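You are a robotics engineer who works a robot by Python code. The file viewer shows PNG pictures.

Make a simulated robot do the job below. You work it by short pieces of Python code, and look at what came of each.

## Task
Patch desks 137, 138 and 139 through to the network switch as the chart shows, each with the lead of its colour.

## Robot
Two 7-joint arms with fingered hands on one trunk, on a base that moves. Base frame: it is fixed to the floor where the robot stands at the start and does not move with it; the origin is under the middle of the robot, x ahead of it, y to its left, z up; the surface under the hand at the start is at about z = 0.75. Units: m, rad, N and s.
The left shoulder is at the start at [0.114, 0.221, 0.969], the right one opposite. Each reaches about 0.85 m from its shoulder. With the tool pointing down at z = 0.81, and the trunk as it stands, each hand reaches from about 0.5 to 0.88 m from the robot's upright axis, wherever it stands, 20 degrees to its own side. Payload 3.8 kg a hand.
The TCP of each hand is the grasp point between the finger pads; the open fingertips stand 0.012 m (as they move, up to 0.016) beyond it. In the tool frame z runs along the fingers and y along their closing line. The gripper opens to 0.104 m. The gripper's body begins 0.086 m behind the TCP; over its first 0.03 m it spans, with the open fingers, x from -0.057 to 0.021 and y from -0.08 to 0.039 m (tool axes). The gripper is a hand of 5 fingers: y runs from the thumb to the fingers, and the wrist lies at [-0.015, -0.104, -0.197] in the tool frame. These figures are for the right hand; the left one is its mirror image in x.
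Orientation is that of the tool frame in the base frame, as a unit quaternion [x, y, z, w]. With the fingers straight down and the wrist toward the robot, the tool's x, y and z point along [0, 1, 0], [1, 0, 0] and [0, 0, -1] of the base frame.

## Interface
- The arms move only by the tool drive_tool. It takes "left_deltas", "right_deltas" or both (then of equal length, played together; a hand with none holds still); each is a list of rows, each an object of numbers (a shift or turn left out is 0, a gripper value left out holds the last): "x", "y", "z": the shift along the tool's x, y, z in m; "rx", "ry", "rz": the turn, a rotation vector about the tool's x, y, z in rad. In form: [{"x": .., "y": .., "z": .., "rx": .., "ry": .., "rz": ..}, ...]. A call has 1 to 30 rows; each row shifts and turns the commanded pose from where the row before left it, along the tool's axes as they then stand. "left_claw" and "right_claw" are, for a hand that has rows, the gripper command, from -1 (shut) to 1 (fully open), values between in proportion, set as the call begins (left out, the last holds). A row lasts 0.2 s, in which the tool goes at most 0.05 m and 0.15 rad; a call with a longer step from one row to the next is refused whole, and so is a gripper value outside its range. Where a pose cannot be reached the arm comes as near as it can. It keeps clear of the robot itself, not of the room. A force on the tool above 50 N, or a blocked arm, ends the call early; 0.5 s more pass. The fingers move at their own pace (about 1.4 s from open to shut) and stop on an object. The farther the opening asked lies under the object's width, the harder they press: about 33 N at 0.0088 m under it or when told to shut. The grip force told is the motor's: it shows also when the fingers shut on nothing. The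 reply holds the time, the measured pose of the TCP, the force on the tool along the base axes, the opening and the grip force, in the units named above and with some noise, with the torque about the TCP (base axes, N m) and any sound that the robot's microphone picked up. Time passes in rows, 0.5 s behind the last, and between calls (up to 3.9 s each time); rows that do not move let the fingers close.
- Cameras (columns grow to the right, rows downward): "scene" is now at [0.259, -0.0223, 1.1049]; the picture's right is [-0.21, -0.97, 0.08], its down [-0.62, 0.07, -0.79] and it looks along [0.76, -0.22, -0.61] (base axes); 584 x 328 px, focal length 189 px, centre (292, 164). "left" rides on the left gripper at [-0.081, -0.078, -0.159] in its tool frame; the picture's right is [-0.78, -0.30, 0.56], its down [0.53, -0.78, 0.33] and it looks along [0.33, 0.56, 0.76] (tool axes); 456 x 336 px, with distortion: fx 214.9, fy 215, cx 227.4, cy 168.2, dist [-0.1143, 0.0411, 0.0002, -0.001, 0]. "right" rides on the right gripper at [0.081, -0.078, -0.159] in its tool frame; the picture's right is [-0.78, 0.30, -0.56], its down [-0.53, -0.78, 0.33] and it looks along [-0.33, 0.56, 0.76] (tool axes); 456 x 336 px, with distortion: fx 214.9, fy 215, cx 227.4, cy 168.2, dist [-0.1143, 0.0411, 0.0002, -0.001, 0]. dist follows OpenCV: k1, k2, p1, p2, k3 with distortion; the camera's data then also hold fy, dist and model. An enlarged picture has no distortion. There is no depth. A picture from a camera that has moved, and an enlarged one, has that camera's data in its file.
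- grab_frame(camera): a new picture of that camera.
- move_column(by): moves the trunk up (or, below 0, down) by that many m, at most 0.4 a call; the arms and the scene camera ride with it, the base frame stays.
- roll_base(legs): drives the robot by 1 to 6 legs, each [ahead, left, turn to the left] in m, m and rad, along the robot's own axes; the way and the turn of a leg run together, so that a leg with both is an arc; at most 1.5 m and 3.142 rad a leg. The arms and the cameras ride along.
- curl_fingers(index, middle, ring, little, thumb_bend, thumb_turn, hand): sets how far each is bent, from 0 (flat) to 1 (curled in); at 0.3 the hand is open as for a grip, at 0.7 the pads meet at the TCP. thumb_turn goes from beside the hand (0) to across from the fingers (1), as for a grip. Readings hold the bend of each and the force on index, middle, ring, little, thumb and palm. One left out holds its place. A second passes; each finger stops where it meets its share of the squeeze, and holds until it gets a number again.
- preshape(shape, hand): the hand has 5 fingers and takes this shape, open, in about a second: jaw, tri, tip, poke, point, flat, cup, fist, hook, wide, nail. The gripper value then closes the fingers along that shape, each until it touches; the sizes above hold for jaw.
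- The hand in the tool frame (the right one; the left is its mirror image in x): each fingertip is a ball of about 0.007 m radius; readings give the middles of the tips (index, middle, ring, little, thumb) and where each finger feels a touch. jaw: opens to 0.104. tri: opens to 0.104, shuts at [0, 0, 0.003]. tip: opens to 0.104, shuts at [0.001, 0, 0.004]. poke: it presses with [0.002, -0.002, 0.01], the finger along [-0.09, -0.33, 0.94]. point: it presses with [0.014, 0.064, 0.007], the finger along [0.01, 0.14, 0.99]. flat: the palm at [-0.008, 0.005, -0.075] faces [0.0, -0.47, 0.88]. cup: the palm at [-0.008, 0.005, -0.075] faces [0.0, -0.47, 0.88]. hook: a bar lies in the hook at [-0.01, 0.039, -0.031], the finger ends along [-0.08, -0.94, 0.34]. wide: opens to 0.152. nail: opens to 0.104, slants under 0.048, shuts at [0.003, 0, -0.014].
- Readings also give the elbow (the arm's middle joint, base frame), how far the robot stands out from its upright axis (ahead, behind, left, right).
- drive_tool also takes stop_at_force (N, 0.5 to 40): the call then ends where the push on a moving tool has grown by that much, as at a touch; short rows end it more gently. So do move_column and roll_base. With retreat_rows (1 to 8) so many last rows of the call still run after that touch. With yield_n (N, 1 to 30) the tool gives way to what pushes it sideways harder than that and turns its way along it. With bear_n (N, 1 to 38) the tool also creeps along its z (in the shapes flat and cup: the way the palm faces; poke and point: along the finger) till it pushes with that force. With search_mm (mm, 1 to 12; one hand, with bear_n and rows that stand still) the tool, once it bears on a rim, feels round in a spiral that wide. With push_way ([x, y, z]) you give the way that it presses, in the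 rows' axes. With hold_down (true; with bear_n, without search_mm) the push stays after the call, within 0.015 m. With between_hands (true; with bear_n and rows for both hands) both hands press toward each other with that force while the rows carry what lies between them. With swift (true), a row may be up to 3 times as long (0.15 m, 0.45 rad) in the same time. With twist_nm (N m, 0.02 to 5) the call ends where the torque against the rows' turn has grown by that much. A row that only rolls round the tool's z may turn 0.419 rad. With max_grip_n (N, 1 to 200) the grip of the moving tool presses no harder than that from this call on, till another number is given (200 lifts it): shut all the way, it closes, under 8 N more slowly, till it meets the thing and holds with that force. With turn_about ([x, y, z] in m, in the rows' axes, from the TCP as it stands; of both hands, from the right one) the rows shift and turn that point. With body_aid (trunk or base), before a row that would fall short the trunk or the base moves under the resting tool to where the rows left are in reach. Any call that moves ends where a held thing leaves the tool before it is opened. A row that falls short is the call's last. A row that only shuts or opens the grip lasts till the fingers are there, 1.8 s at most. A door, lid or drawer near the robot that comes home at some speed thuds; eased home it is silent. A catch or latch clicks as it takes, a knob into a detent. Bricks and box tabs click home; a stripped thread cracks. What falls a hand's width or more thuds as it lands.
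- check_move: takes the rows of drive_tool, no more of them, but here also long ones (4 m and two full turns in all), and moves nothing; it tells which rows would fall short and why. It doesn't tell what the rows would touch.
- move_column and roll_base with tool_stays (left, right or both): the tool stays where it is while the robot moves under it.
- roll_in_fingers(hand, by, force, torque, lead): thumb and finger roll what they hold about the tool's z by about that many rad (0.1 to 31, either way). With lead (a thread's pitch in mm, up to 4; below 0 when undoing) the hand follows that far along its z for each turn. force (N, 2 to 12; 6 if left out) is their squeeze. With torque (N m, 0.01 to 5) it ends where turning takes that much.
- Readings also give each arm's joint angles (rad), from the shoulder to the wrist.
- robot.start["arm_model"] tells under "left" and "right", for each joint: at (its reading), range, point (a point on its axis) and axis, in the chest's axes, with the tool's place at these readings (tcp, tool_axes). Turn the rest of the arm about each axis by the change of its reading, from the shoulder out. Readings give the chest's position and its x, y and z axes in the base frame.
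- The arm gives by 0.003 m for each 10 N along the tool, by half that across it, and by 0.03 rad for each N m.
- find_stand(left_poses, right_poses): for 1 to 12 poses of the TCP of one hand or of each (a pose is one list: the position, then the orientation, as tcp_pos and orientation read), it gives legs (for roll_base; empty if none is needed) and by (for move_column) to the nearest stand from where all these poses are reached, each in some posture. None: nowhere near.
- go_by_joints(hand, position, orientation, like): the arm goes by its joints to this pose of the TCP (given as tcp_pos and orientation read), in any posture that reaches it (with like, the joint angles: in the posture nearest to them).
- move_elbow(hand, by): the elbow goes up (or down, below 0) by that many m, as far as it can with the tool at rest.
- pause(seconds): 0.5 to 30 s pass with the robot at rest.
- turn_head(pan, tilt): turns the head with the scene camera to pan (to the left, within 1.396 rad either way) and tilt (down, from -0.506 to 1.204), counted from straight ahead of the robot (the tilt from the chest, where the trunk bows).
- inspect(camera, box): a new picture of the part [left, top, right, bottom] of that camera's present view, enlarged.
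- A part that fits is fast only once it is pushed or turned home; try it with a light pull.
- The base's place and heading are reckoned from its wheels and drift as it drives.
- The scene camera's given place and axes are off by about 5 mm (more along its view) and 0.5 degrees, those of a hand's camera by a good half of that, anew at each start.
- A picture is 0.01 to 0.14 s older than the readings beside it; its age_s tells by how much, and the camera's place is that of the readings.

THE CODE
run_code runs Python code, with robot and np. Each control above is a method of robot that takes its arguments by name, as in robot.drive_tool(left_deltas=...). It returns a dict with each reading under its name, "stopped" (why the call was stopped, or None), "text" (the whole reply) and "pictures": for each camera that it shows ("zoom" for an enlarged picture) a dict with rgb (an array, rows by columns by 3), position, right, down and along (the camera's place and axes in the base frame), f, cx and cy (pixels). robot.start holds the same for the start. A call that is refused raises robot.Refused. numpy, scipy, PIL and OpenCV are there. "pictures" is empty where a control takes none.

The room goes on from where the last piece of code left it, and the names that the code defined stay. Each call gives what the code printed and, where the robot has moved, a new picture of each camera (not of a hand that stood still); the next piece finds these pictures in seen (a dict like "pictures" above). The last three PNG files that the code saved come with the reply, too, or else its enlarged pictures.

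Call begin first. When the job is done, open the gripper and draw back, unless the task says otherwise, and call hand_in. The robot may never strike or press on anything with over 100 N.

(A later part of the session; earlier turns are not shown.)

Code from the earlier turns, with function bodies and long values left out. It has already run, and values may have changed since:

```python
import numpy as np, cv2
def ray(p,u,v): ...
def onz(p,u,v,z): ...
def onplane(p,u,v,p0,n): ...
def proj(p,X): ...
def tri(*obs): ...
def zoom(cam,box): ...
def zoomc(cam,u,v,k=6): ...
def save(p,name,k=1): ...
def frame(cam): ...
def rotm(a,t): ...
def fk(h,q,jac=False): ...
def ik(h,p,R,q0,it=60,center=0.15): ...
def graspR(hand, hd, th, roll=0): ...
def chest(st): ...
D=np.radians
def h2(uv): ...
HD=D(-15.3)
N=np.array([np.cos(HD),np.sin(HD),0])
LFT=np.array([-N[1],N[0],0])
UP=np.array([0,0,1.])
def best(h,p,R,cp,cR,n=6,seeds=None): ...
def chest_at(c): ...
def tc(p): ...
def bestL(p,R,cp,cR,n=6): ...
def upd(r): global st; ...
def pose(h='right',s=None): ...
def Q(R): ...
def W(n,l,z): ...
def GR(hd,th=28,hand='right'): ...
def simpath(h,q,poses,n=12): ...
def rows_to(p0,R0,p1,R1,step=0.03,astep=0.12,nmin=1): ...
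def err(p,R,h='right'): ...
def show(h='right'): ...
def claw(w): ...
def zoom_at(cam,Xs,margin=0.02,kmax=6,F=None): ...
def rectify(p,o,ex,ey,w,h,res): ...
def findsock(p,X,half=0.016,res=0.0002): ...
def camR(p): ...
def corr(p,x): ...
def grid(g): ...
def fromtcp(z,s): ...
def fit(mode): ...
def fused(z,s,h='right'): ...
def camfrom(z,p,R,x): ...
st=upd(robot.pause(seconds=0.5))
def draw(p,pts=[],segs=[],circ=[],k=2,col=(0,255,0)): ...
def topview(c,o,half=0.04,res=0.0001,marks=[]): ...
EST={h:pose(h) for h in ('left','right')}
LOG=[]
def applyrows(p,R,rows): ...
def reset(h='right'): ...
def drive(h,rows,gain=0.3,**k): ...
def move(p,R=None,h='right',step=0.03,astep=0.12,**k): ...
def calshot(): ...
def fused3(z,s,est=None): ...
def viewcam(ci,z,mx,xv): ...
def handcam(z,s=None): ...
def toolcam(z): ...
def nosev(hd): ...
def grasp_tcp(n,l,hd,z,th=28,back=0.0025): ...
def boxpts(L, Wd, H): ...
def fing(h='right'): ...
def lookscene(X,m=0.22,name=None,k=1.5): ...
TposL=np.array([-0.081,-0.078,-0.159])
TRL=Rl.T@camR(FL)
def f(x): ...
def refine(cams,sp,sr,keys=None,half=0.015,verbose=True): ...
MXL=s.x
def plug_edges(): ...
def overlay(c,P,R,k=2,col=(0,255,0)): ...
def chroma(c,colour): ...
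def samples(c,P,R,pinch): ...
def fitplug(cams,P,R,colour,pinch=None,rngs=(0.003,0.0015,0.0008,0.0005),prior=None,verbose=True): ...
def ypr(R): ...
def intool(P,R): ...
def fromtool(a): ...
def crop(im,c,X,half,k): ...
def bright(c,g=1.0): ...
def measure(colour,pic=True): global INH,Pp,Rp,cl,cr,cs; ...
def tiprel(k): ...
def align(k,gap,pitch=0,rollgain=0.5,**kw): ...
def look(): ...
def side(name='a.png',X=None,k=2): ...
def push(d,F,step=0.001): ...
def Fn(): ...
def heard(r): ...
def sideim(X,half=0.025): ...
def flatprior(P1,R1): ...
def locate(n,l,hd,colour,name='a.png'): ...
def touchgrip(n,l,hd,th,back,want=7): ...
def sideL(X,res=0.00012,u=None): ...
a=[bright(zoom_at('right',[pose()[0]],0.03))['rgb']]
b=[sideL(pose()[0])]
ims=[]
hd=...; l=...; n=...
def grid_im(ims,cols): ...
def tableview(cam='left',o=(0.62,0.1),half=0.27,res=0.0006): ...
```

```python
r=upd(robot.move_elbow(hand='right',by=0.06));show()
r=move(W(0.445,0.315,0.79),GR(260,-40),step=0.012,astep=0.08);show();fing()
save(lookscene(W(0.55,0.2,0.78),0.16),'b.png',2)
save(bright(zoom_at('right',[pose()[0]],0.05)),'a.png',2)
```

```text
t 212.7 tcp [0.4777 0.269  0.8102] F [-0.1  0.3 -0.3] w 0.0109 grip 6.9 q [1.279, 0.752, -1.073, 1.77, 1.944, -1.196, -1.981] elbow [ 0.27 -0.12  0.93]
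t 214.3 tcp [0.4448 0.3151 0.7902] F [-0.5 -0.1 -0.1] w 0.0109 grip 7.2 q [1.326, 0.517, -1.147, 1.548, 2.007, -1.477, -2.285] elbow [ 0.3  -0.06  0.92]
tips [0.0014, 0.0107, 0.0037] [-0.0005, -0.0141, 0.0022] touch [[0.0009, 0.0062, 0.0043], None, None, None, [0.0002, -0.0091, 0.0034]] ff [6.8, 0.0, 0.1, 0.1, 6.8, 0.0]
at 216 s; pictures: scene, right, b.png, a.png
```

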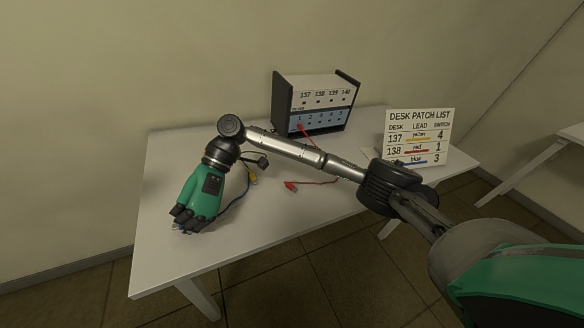

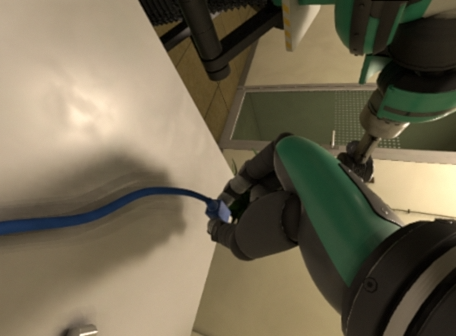

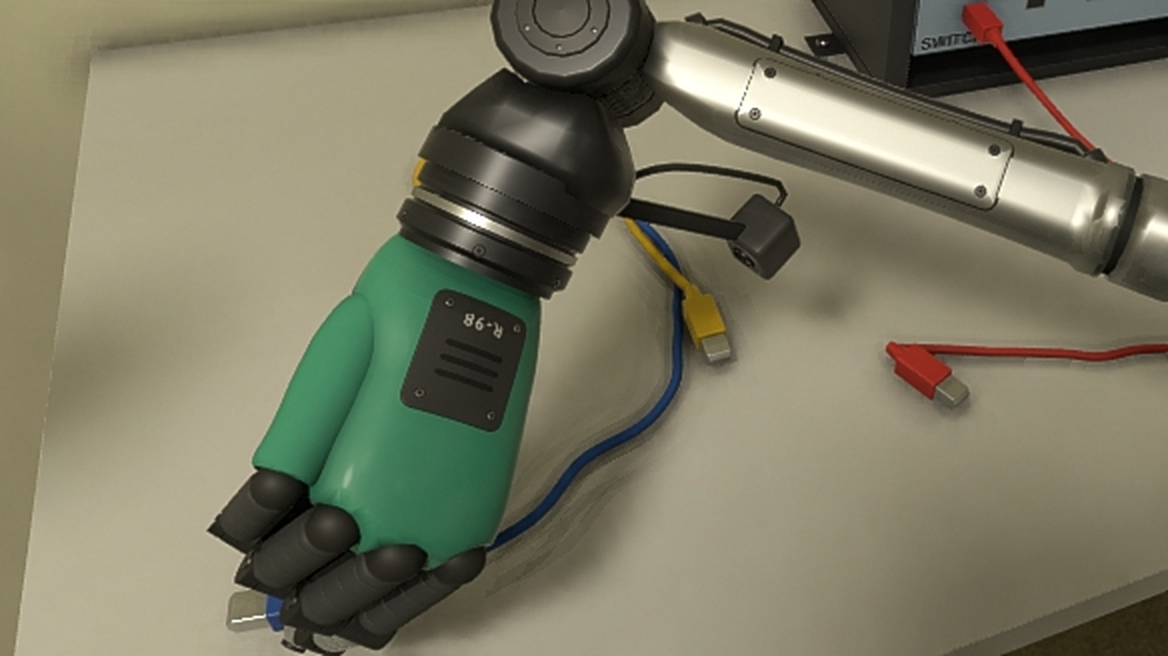

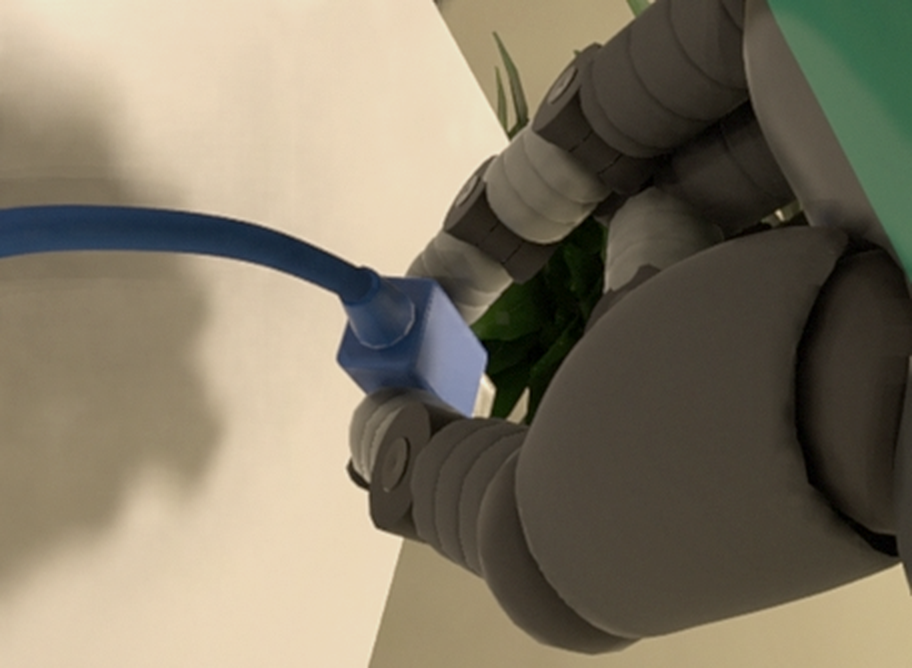

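```python
def aimL(X,C=None,uv=(290,135)):
    p,R=EST['left'];Rc=R@TRL;C0=p+R@TposL
    if C is None:C=C0
    d0=Rc@np.array([(uv[0]-227.4)/215,(uv[1]-168.2)/215,1]);d0/=np.linalg.norm(d0);d=(X-C)/np.linalg.norm(X-C)
    ax=np.cross(d0,d);R1=rotm(ax/np.linalg.norm(ax),np.arccos(np.clip(d0@d,-1,1)))@R
    return C-R1@TposL,R1
pL,RL=aimL(W(0.6,0.15,0.75),W(0.56,0.55,1.10));print(tc(pL))
r=move(pL,RL,h='left');show('left');print(LOG[-1])
r=move(W(0.41,0.33,0.785),GR(262,-40),step=0.01,astep=0.08);show();fing()
save(tableview('left'),'a.png');save(lookscene(W(0.55,0.2,0.78),0.16),'b.png',2)
```

```text
[0.6087 0.3714 1.0394]
t 222.8 tcp [0.6084 0.3704 1.04  ] F [-0.5  0.8  0.2] w 0.0 grip 0.1 q [1.777, 0.625, -0.956, 1.297, -1.159, 1.548, 0.927] elbow [0.32 0.66 1.04]
(array([-0.3091, -1.0681,  0.5645]), array([0.3337, 0.2274, 0.2634]))
t 224.2 tcp [0.4102 0.3295 0.7836] F [ 0.1 -0.1 -0.3] w 0.0109 grip 7.0 q [1.288, 0.522, -1.161, 1.662, 1.976, -1.435, -2.232] elbow [ 0.3  -0.06  0.91]
tips [0.0014, 0.0107, 0.0037] [-0.0005, -0.0141, 0.0022] touch [[0.0003, 0.0057, 0.0039], None, None, None, [0.001, -0.0083, 0.0034]] ff [6.8, 0.1, 0.0, 0.0, 7.1, 0.1]
at 225 s; pictures: scene, right, left, a.png, b.png
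```

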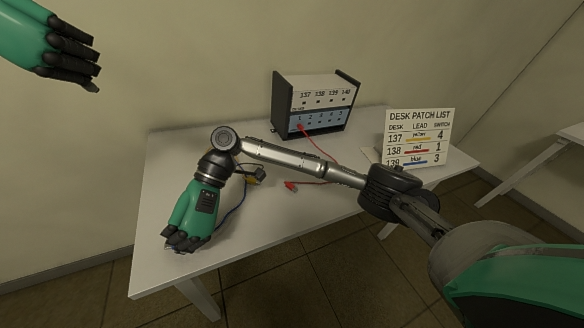

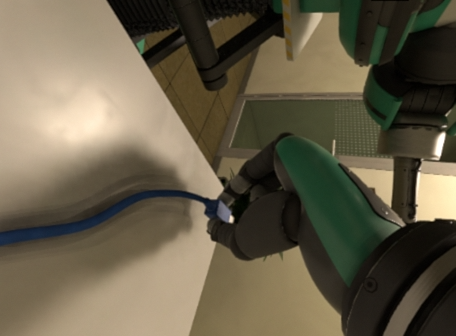

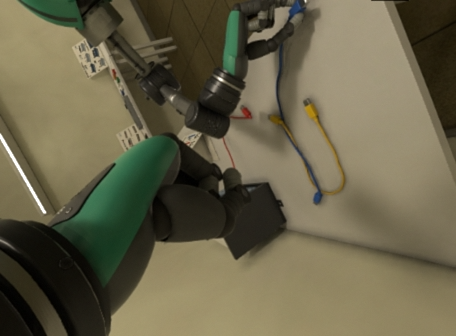

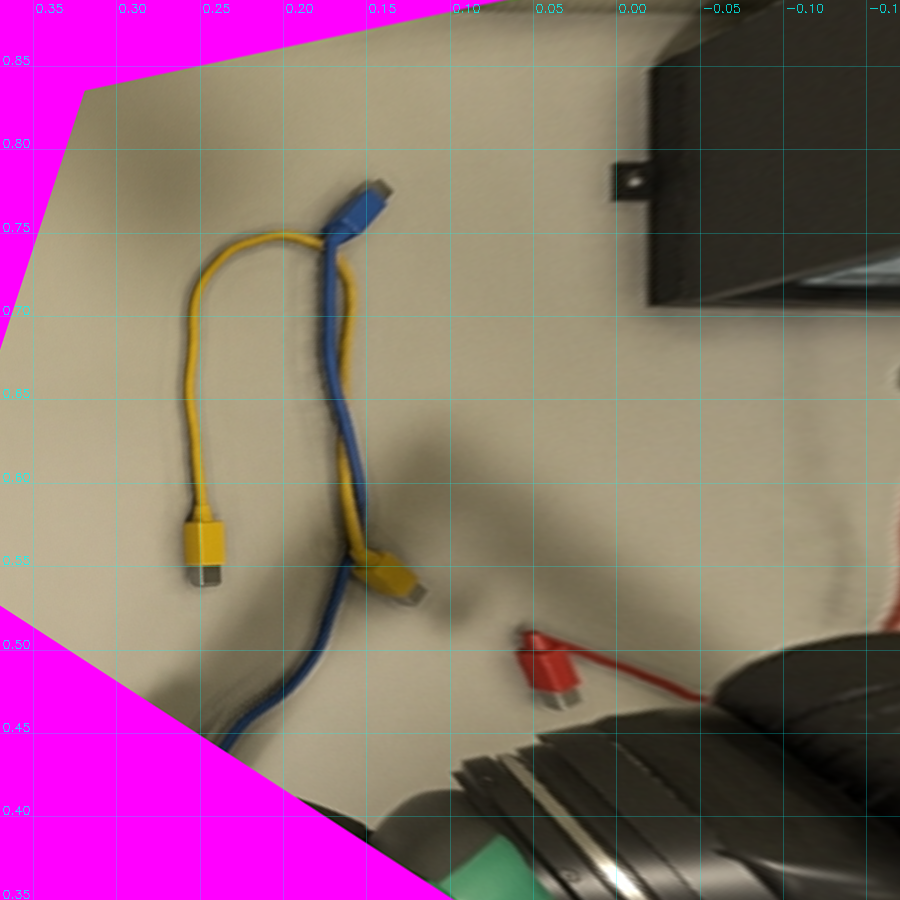

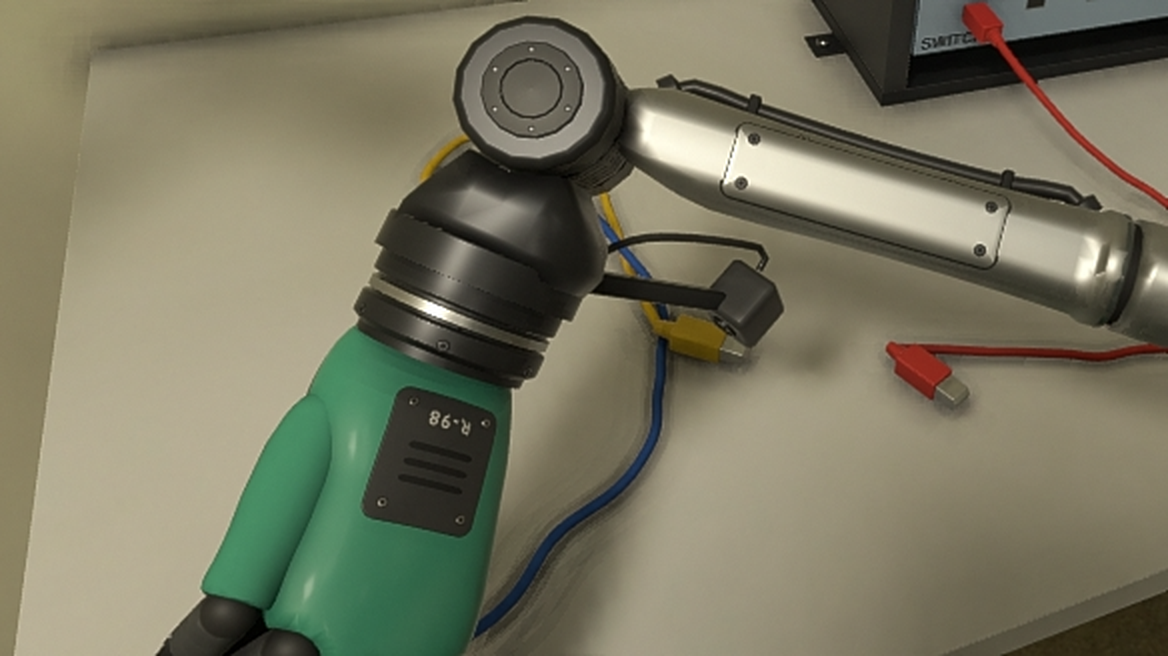

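```python
cp,cR=chest(st)
for ph in [85,105]:
    q,e,m,pts=ik('right',cR.T@(W(0.425,0.32,0.762)-cp),cR.T@GR(ph,28),[1.0,1.0,-1,2.1,0.9,-1.0,1.0]);print(ph,round(e,3),round(m,2),q.round(2),tc(cp+cR@pts[3]).round(2),tc(cp+cR@pts[5]).round(2))
r=move(W(0.425,0.32,0.775),GR(282,-40),step=0.01,astep=0.06);show()
def putdown(F=1.5):
    r=move(EST['right'][0]-UP*(EST['right'][0][2]-0.757),step=0.002,stop_at_force=F);show();fing()
    r=drive('right',[{}]*5,claw=claw(0.030));show()
    r=move(EST['right'][0]+UP*0.035,step=0.008);show()
putdown()
r=move(W(0.47,0.22,0.90),GR(200,-10))
r=move(W(0.50,0.13,0.86),GR(90,20));upd(robot.pause(seconds=0.5));show()
save(tableview('left'),'a.png');save(lookscene(W(0.55,0.2,0.78),0.16),'b.png',2)
```

```text
85 0.0 0.24 [ 0.94  0.62 -1.15  2.27  0.28 -1.37  1.62] [ 0.23 -0.09  0.85] [0.31 0.22 0.93]
105 0.0 0.3 [ 1.    0.72 -1.12  2.21  0.62 -1.08  1.24] [ 0.24 -0.11  0.88] [0.35 0.19 0.93]
t 226.5 tcp [0.4234 0.3196 0.7759] F [ 0.5 -0.1 -0.4] w 0.0109 grip 6.8 q [1.381, 0.346, -1.213, 1.344, 2.021, -1.752, -2.564] elbow [ 0.33 -0.01  0.93]
STOPPED: stopped in row 9 (right hand): the force on the tool changed by as much as was asked; the commanded pose now lies on the row's line, as far along as the tool got
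t 229.1 tcp [0.4245 0.319  0.7625] F [ 1.2 -0.7  1.3] w 0.0101 grip 8.5 q [1.361, 0.339, -1.218, 1.323, 2.0, -1.745, -2.588] elbow [ 0.32 -0.01  0.92]
tips [0.0014, 0.0107, 0.0037] [-0.0005, -0.0141, 0.0022] touch [[0.0001, 0.0073, 0.0039], None, None, None, [-0.0003, -0.0077, 0.0027]] ff [8.2, 0.1, 0.1, 0.0, 8.4, 0.0]
t 231.0 tcp [0.4245 0.319  0.7621] F [-0.2  0.4 -0.1] w 0.0294 grip 0.1 q [1.361, 0.339, -1.218, 1.323, 1.998, -1.745, -2.588] elbow [ 0.33 -0.01  0.92]
t 232.4 tcp [0.4251 0.3199 0.7972] F [-0.3  0.1 -0.1] w 0.0294 grip 0.0 q [1.396, 0.347, -1.176, 1.365, 2.032, -1.778, -2.52] elbow [ 0.33 -0.01  0.93]
t 239.8 tcp [0.5001 0.13   0.8574] F [-0.1 -0.4 -0.3] w 0.0294 grip 0.0 q [1.466, 1.227, -1.19, 2.222, 1.087, -1.052, 1.176] elbow [ 0.18 -0.21  1.01]
at 240 s; pictures: scene, right, a.png, b.png
```

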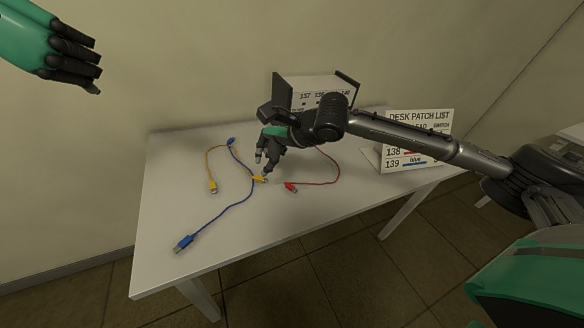

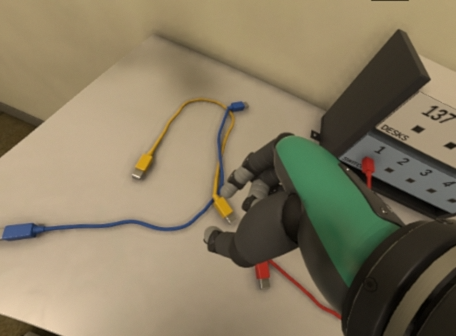

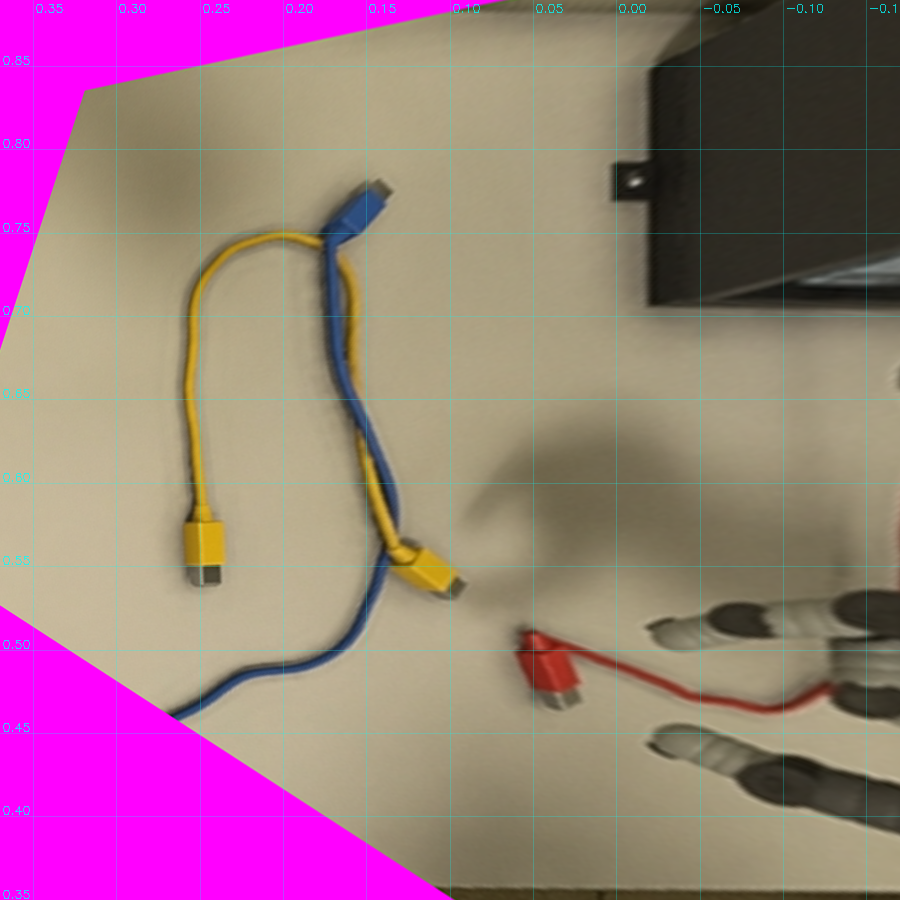

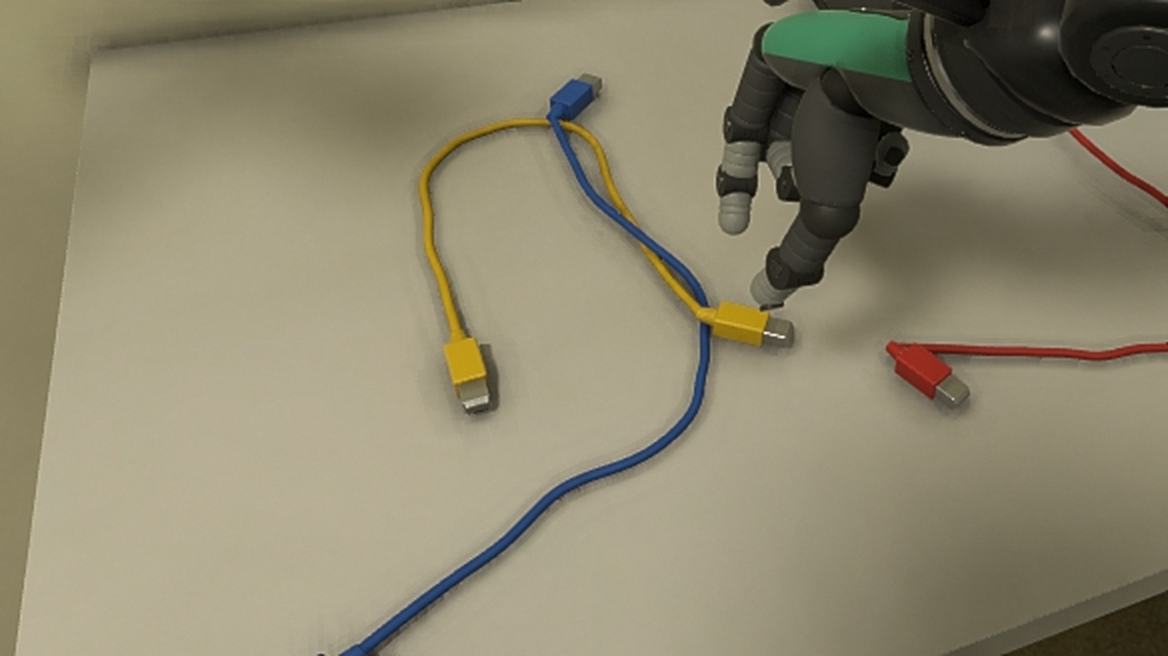

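```python
p,R=grasp_tcp(0.548,0.122,58,0.79,th=10,back=0.001)
r=move(p,R,claw=claw(0.029));show()
n,l,hd=locate(0.548,0.122,238,'yellow')
save(topview(handcam(zoom_at('right',[W(n,l,0.756)],0.04)),W(n,l,0.762)),'b.png')
```

```text
t 241.3 tcp [0.5478 0.1218 0.7949] F [0.5 1.  0.4] w 0.0288 grip 0.1 q [1.473, 0.888, -1.335, 2.035, 0.677, -1.531, 1.724] elbow [ 0.26 -0.15  0.98]
  fit n [69] med px 0.52
  located [0.5502 0.1196 0.7555] [-125.8   -0.     0. ]
at 242 s; pictures: scene, right, a.png, b.png
```

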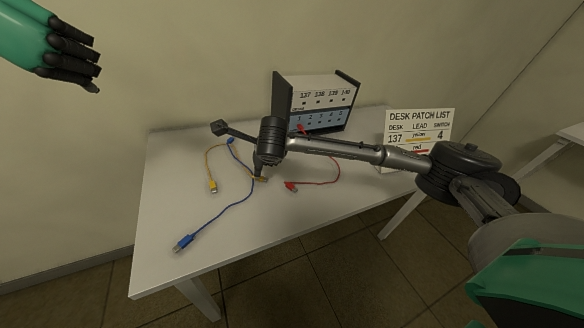

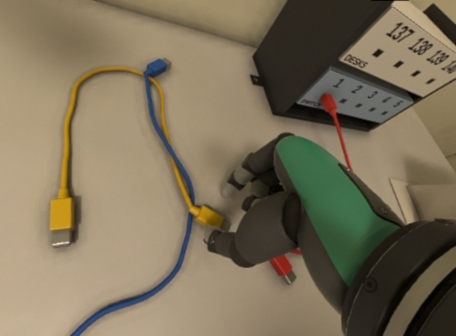

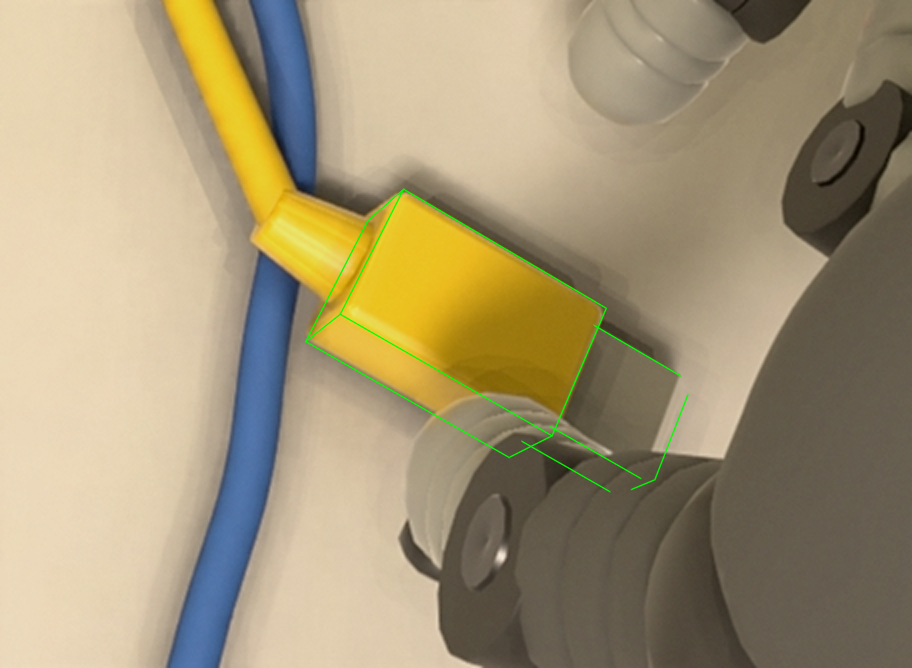

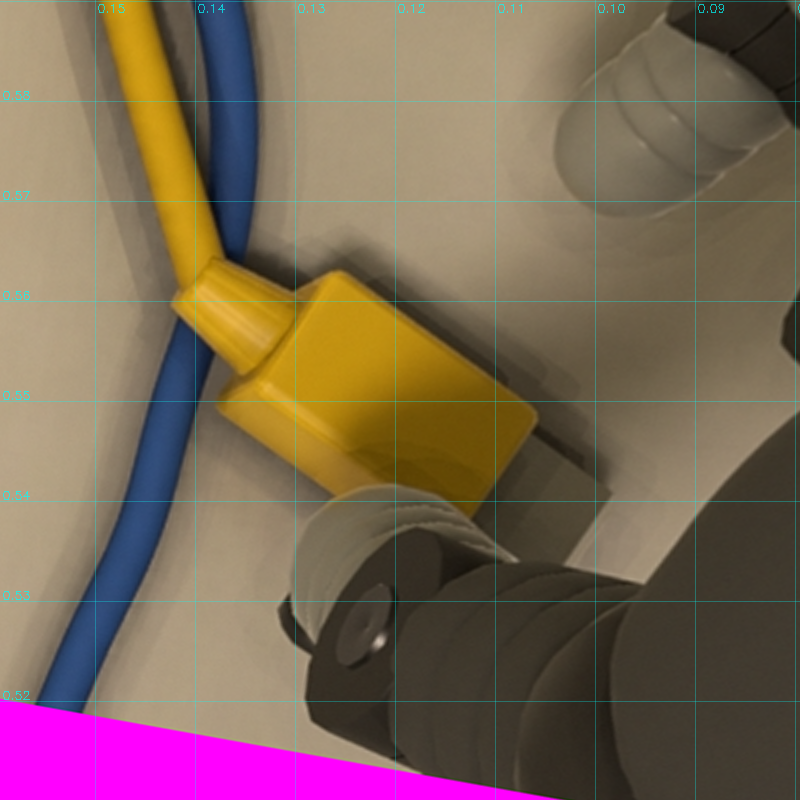

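```python
ok=touchgrip(n,l,hd+180,10,0.001);print(ok)
if ok:
    r=move(EST['right'][0]+UP*0.018,step=0.004);show();fing()
    r=move(W(0.565,0.185,0.782),GR(50,10),step=0.008,astep=0.05);show();fing()
save(tableview('left'),'a.png');save(bright(zoom_at('right',[pose()[0]],0.08)),'b.png',2)
```

```text
STOPPED: stopped in row 7 (right hand): the force on the tool changed by as much as was asked; the commanded pose now lies on the row's line, as far along as the tool got
t 245.2 tcp [0.5508 0.1179 0.7621] F [ 0.3 -0.7  0.8] w 0.0287 grip 0.1 q [1.438, 0.862, -1.381, 1.99, 0.625, -1.524, 1.808] elbow [ 0.26 -0.14  0.97]
   touch [[-0.0053, 0.0232, 0.0109], None, None, None, [-0.0058, -0.0235, 0.0117]]
t 247.1 tcp [0.5504 0.1183 0.762 ] F [-0.2 -0.6  0.7] w 0.0105 grip 3.0 q [1.438, 0.862, -1.381, 1.991, 0.623, -1.525, 1.808] elbow [ 0.27 -0.14  0.96]
tips [0.001, 0.0104, 0.0043] [-0.0001, -0.0148, 0.0027] touch [[-0.0005, 0.0066, 0.0047], None, None, None, [-0.0001, -0.0089, 0.0026]] ff [3.9, 0.1, 0.1, 0.0, 3.2, 0.1]
t 248.2 tcp [0.5504 0.1182 0.762 ] F [-0.5 -0.   0.6] w 0.0103 grip 6.6 q [1.438, 0.862, -1.381, 1.991, 0.623, -1.525, 1.808] elbow [ 0.27 -0.14  0.97]
tips [0.001, 0.0104, 0.0043] [-0.0002, -0.0143, 0.0029] touch [[0.0012, 0.0063, 0.0047], None, None, None, [0.0005, -0.0094, 0.0034]] ff [7.1, 0.0, 0.0, 0.1, 6.5, 0.0]
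True
t 249.5 tcp [0.5508 0.1202 0.7806] F [ 0.7 -0.2  0.6] w 0.0102 grip 6.6 q [1.459, 0.864, -1.354, 2.007, 0.654, -1.559, 1.792] elbow [ 0.26 -0.14  0.97]
tips [0.001, 0.0104, 0.0043] [-0.0002, -0.0143, 0.0029] touch [[0.0007, 0.0054, 0.0045], None, None, None, [0.0009, -0.0096, 0.0026]] ff [6.5, 0.0, 0.1, 0.1, 6.3, 0.0]
t 251.8 tcp [0.5639 0.1845 0.7824] F [-0.   0.4  0.1] w 0.0103 grip 6.6 q [1.485, 0.611, -1.377, 1.859, 0.614, -1.693, 1.899] elbow [ 0.31 -0.08  0.96]
tips [0.001, 0.0104, 0.0043] [-0.0001, -0.0137, 0.0029] touch [[0.0008, 0.0056, 0.0039], None, None, None, [0.0005, -0.0089, 0.0035]] ff [6.5, 0.1, 0.0, 0.1, 6.6, 0.0]
at 252 s; pictures: scene, right, left, a.png, b.png
```

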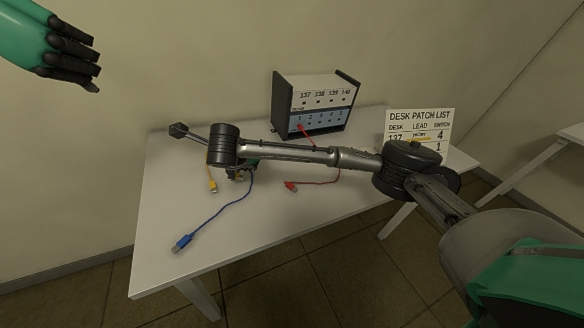

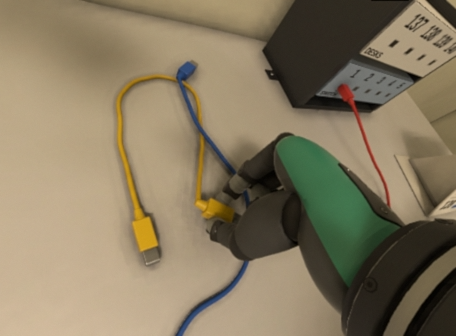

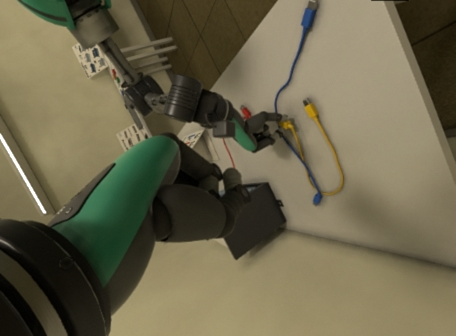

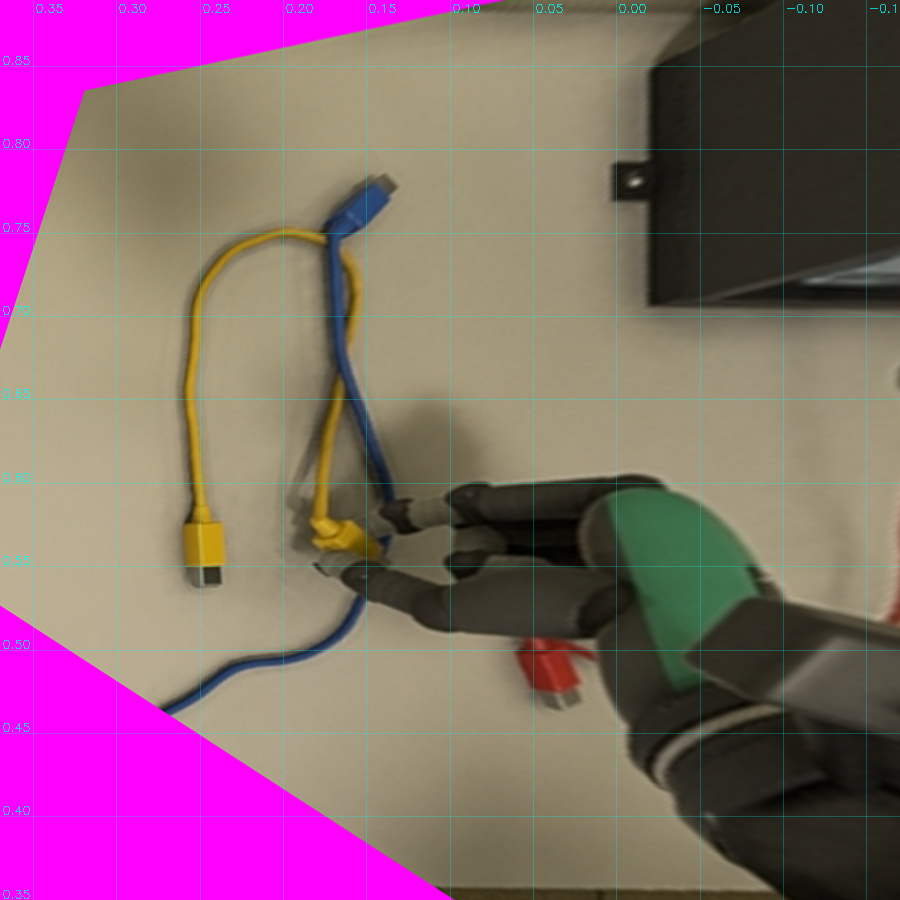

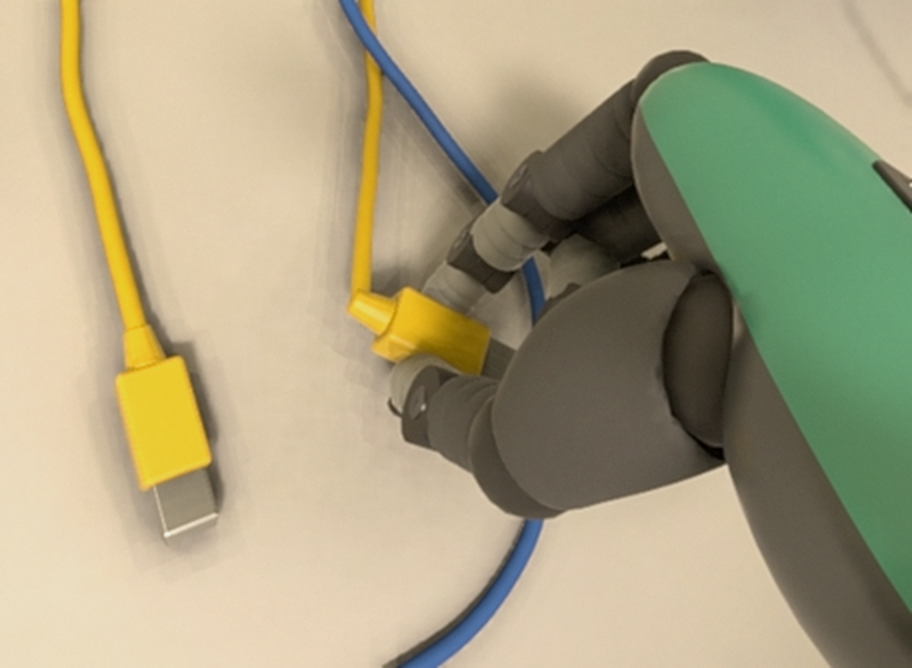

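```python
putdown()
r=move(W(0.50,0.25,0.84),GR(85,20));show()
p,R=grasp_tcp(0.424,0.324,102,0.79,th=30)
r=move(p,R,step=0.02);show();print(LOG[-1])
n,l,hd=locate(0.424,0.324,102,'blue')
save(topview(handcam(zoom_at('right',[W(n,l,0.756)],0.04)),W(n,l,0.762)),'b.png')
```

```text
STOPPED: stopped in row 12 (right hand): the force on the tool changed by as much as was asked; the commanded pose now lies on the row's line, as far along as the tool got
t 254.8 tcp [0.5644 0.1857 0.7614] F [ 0.6 -0.   0.4] w 0.0102 grip 7.8 q [1.452, 0.606, -1.391, 1.84, 0.579, -1.662, 1.909] elbow [ 0.31 -0.08  0.95]
tips [0.001, 0.0104, 0.0043] [-0.0001, -0.0137, 0.0029] touch [[-0.0005, 0.0063, 0.005], None, None, None, [0.0015, -0.0093, 0.0027]] ff [7.8, 0.0, 0.0, 0.1, 7.3, 0.0]
t 257.1 tcp [0.5645 0.1855 0.7618] F [1.9 0.8 1.7] w 0.024 grip 0.0 q [1.452, 0.606, -1.391, 1.84, 0.579, -1.662, 1.909] elbow [ 0.31 -0.08  0.95]
t 258.4 tcp [0.564  0.1839 0.7977] F [ 0.4  0.3 -0.3] w 0.0302 grip 0.0 q [1.491, 0.609, -1.339, 1.868, 0.627, -1.723, 1.874] elbow [ 0.31 -0.08  0.96]
t 260.1 tcp [0.5021 0.2494 0.8411] F [ 0.1 -0.9  0. ] w 0.0302 grip 0.1 q [1.457, 0.794, -1.248, 2.161, 0.782, -1.333, 1.529] elbow [ 0.28 -0.13  0.97]
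t 261.7 tcp [0.4249 0.3196 0.7961] F [-1.1 -0.7 -0.2] w 0.0302 grip 0.0 q [1.299, 0.801, -1.328, 2.271, 0.682, -1.033, 1.489] elbow [ 0.26 -0.13  0.93]
(array([-0.7274, -0.4534,  3.0689]), array([ 0.1529,  0.1165, -0.1188]))
  fit n [82] med px 0.35
  located [0.4278 0.3278 0.7555] [126.3  -0.   -0.1]
at 262 s; pictures: scene, right, a.png, b.png
```

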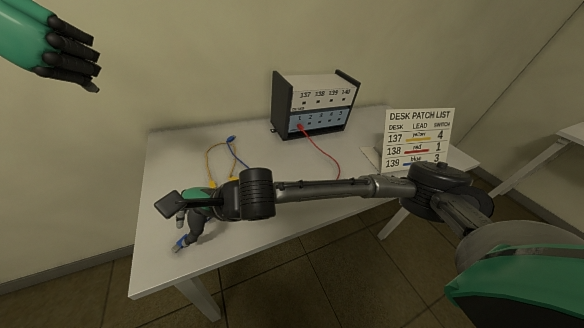

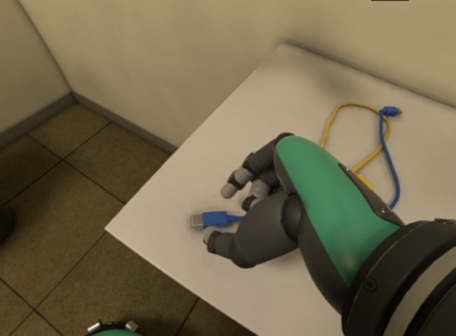

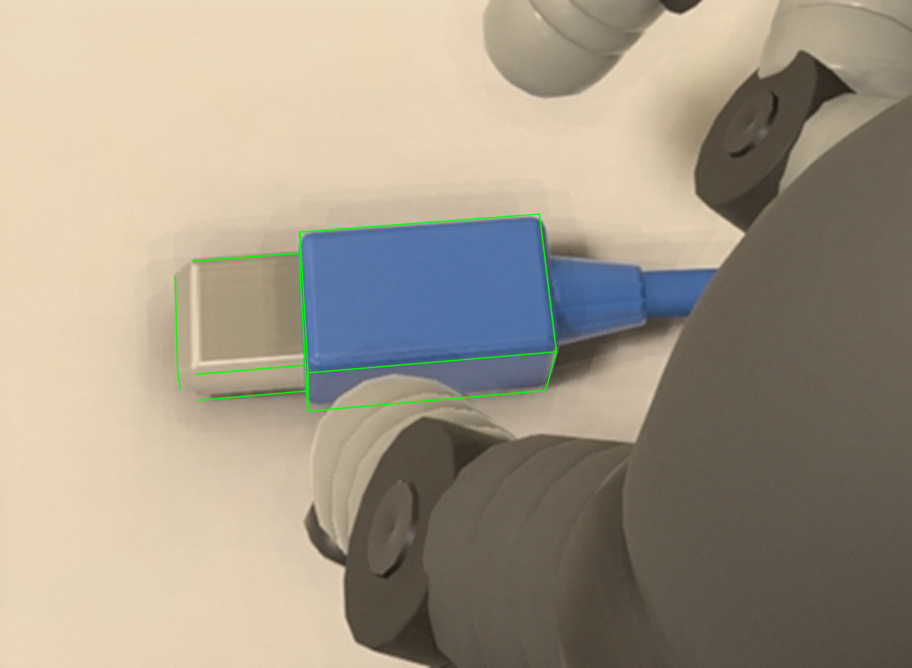

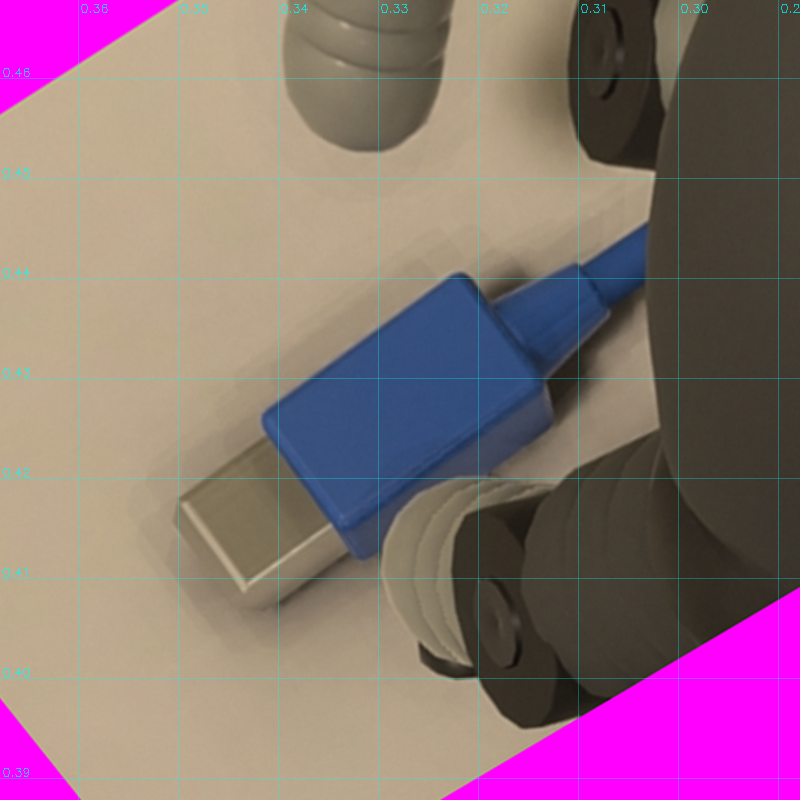

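```python
BW,BH,NW,NH=0.0146,0.0116,0.0116,0.0078;PE=plug_edges()
p,R=grasp_tcp(n,l,hd,0.780,th=36);r=move(p,R,step=0.01);show()
n,l,hd=locate(n,l,hd,'blue','a.png')
ok=touchgrip(n,l,hd,36,0.002,want=8);print(ok)
if ok:
    INH=intool(W(n,l,0.7558),rotm([0,0,1],HD+D(hd)));INH[0][1]=-0.002;print(INH[0])
    a=[bright(zoom_at('right',[pose()[0]],0.03))['rgb']]
    r=move(EST['right'][0]+UP*0.02,step=0.004);show();fing()
    a.append(bright(zoom_at('right',[pose()[0]],0.03))['rgb']);save(grid_im(a,2),'b.png',1.4)
```

```text
t 263.3 tcp [0.4302 0.3249 0.7828] F [-0.2 -0.5  1.4] w 0.0302 grip 0.1 q [1.381, 0.812, -1.391, 2.005, 1.37, -0.702, 0.684] elbow [ 0.27 -0.13  0.95]
  fit n [81] med px 0.27
  located [0.4275 0.3291 0.7555] [126.4  -0.   -0. ]
STOPPED: stopped in row 7 (right hand): the force on the tool changed by as much as was asked; the commanded pose now lies on the row's line, as far along as the tool got
t 266.9 tcp [0.4312 0.3257 0.7623] F [0.2 0.1 0. ] w 0.0302 grip 0.0 q [1.339, 0.801, -1.403, 1.981, 1.344, -0.665, 0.661] elbow [ 0.27 -0.13  0.94]
   touch None
t 269.2 tcp [0.4315 0.3257 0.7618] F [-0.7 -0.5  0.3] w 0.0113 grip 8.3 q [1.339, 0.801, -1.403, 1.979, 1.342, -0.663, 0.661] elbow [ 0.27 -0.13  0.94]
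tips [0.0007, 0.0099, 0.004] [-0.0002, -0.0148, 0.0022] touch [[0.0009, 0.0048, 0.0035], None, None, None, [-0.0002, -0.0101, 0.0029]] ff [7.5, 0.1, 0.0, 0.1, 7.6, 0.0]
True
[ 0.0002 -0.002   0.008 ]
t 270.7 tcp [0.4304 0.3269 0.7824] F [-0.   0.5  0. ] w 0.0113 grip 8.3 q [1.365, 0.808, -1.379, 2.005, 1.36, -0.7, 0.686] elbow [ 0.27 -0.13  0.95]
tips [0.0007, 0.0099, 0.004] [-0.0002, -0.0148, 0.0022] touch [[0.0012, 0.0049, 0.0042], None, None, None, [-0.0006, -0.0096, 0.0028]] ff [7.5, 0.1, 0.0, 0.0, 7.4, 0.1]
at 271 s; pictures: scene, right, a.png, b.png
```

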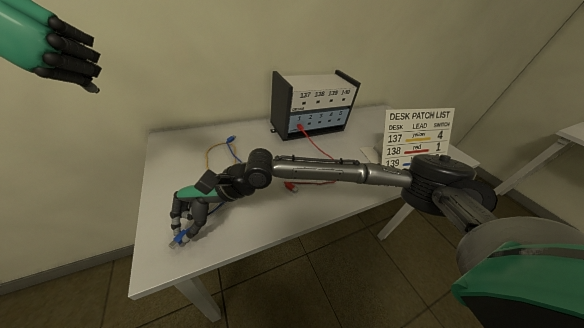

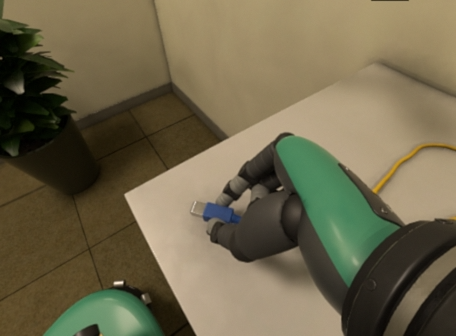

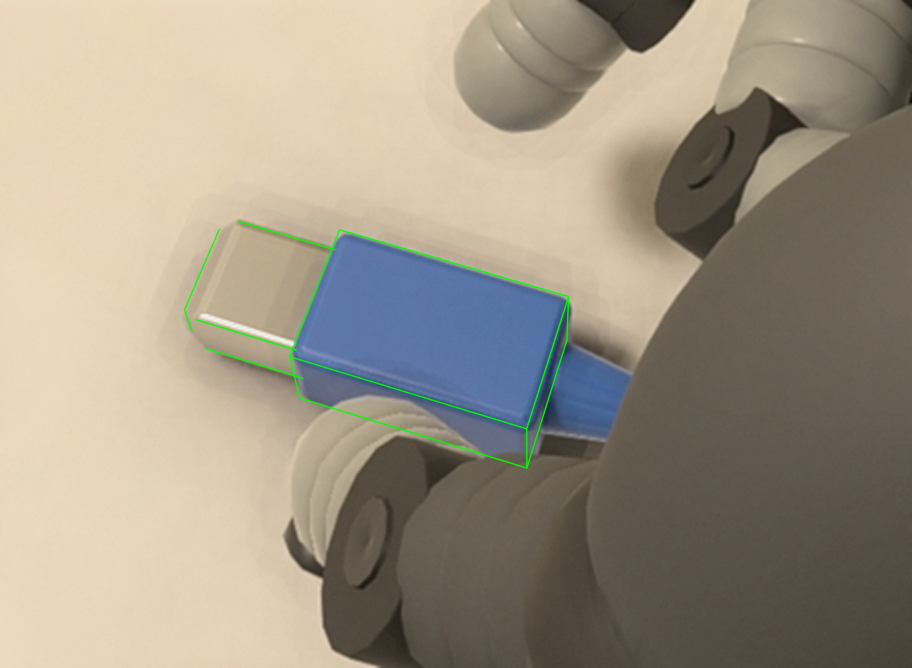

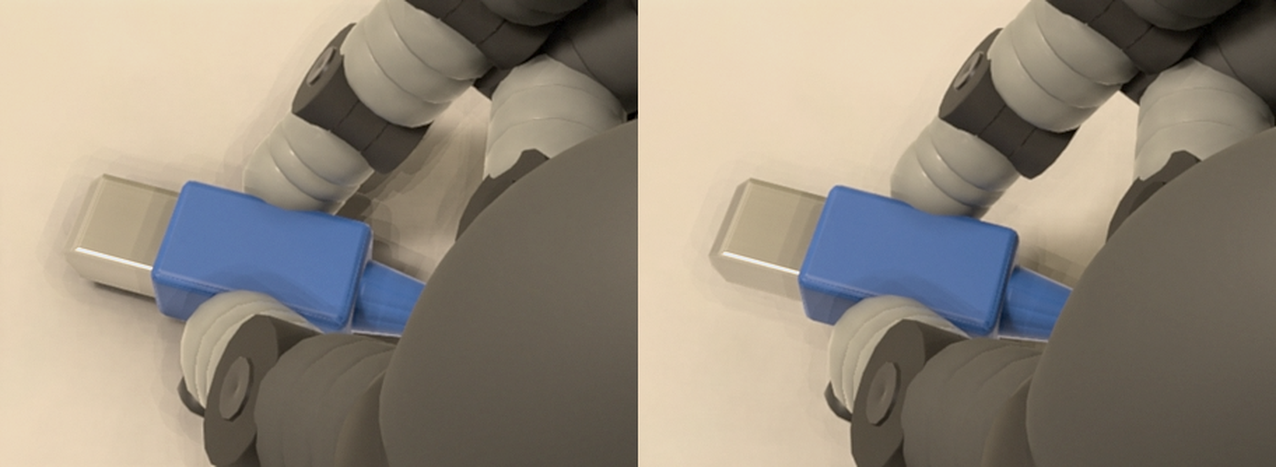

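```python
def carry(path,th=36,view=(0.6,0.05,0.8)):
    ims=[]
    for n,l,zz,hd in path:
        r=move(W(n,l,zz),GR(hd,th),step=0.015,astep=0.08);show();print('    ',st['right_fingertips'][4],st['right_finger forces'],heard(r))
        ims.append(lookscene(W(*view),0.21)['rgb'])
        if r['stopped']:break
    save(grid_im(ims,2),'a.png');save(tableview('left',(0.62,0.05)),'b.png')
carry([(0.46,0.26,0.87,112),(0.52,0.15,0.92,80),(0.56,0.04,0.93,42),(0.57,-0.06,0.90,12)])
```

```text
t 273.0 tcp [0.4589 0.2611 0.8718] F [ 0.1  0.2 -0.5] w 0.0113 grip 7.4 q [1.466, 1.019, -1.229, 2.154, 1.372, -0.829, 0.942] elbow [ 0.24 -0.17  0.99]
     [-0.0002, -0.0148, 0.0022] [7.4, 0.0, 0.1, 0.0, 7.4, 0.1] []
t 275.5 tcp [0.5207 0.1497 0.9209] F [-0.2  0.4 -1. ] w 0.0113 grip 8.0 q [1.536, 1.246, -1.147, 2.224, 1.138, -0.967, 1.452] elbow [ 0.18 -0.21  1.02]
     [-0.0002, -0.0148, 0.0022] [7.5, 0.0, 0.0, 0.0, 7.5, 0.0] []
t 278.7 tcp [0.5601 0.0384 0.9303] F [-0.6  0.   1. ] w 0.0112 grip 8.1 q [1.534, 1.271, -1.131, 2.218, 0.806, -1.342, 2.011] elbow [ 0.18 -0.21  1.03]
     [0.0012, -0.0148, 0.0031] [7.2, 0.1, 0.0, 0.1, 7.2, 0.0] []
t 281.0 tcp [ 0.5698 -0.0605  0.9006] F [-0.1  1.  -0.7] w 0.0111 grip 8.4 q [1.538, 1.251, -1.213, 2.11, 0.658, -1.616, 2.349] elbow [ 0.18 -0.21  1.02]
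     [0.0012, -0.0148, 0.0031] [7.2, 0.0, 0.0, 0.0, 7.3, 0.0] []
at 281 s; pictures: scene, right, a.png, b.png
```

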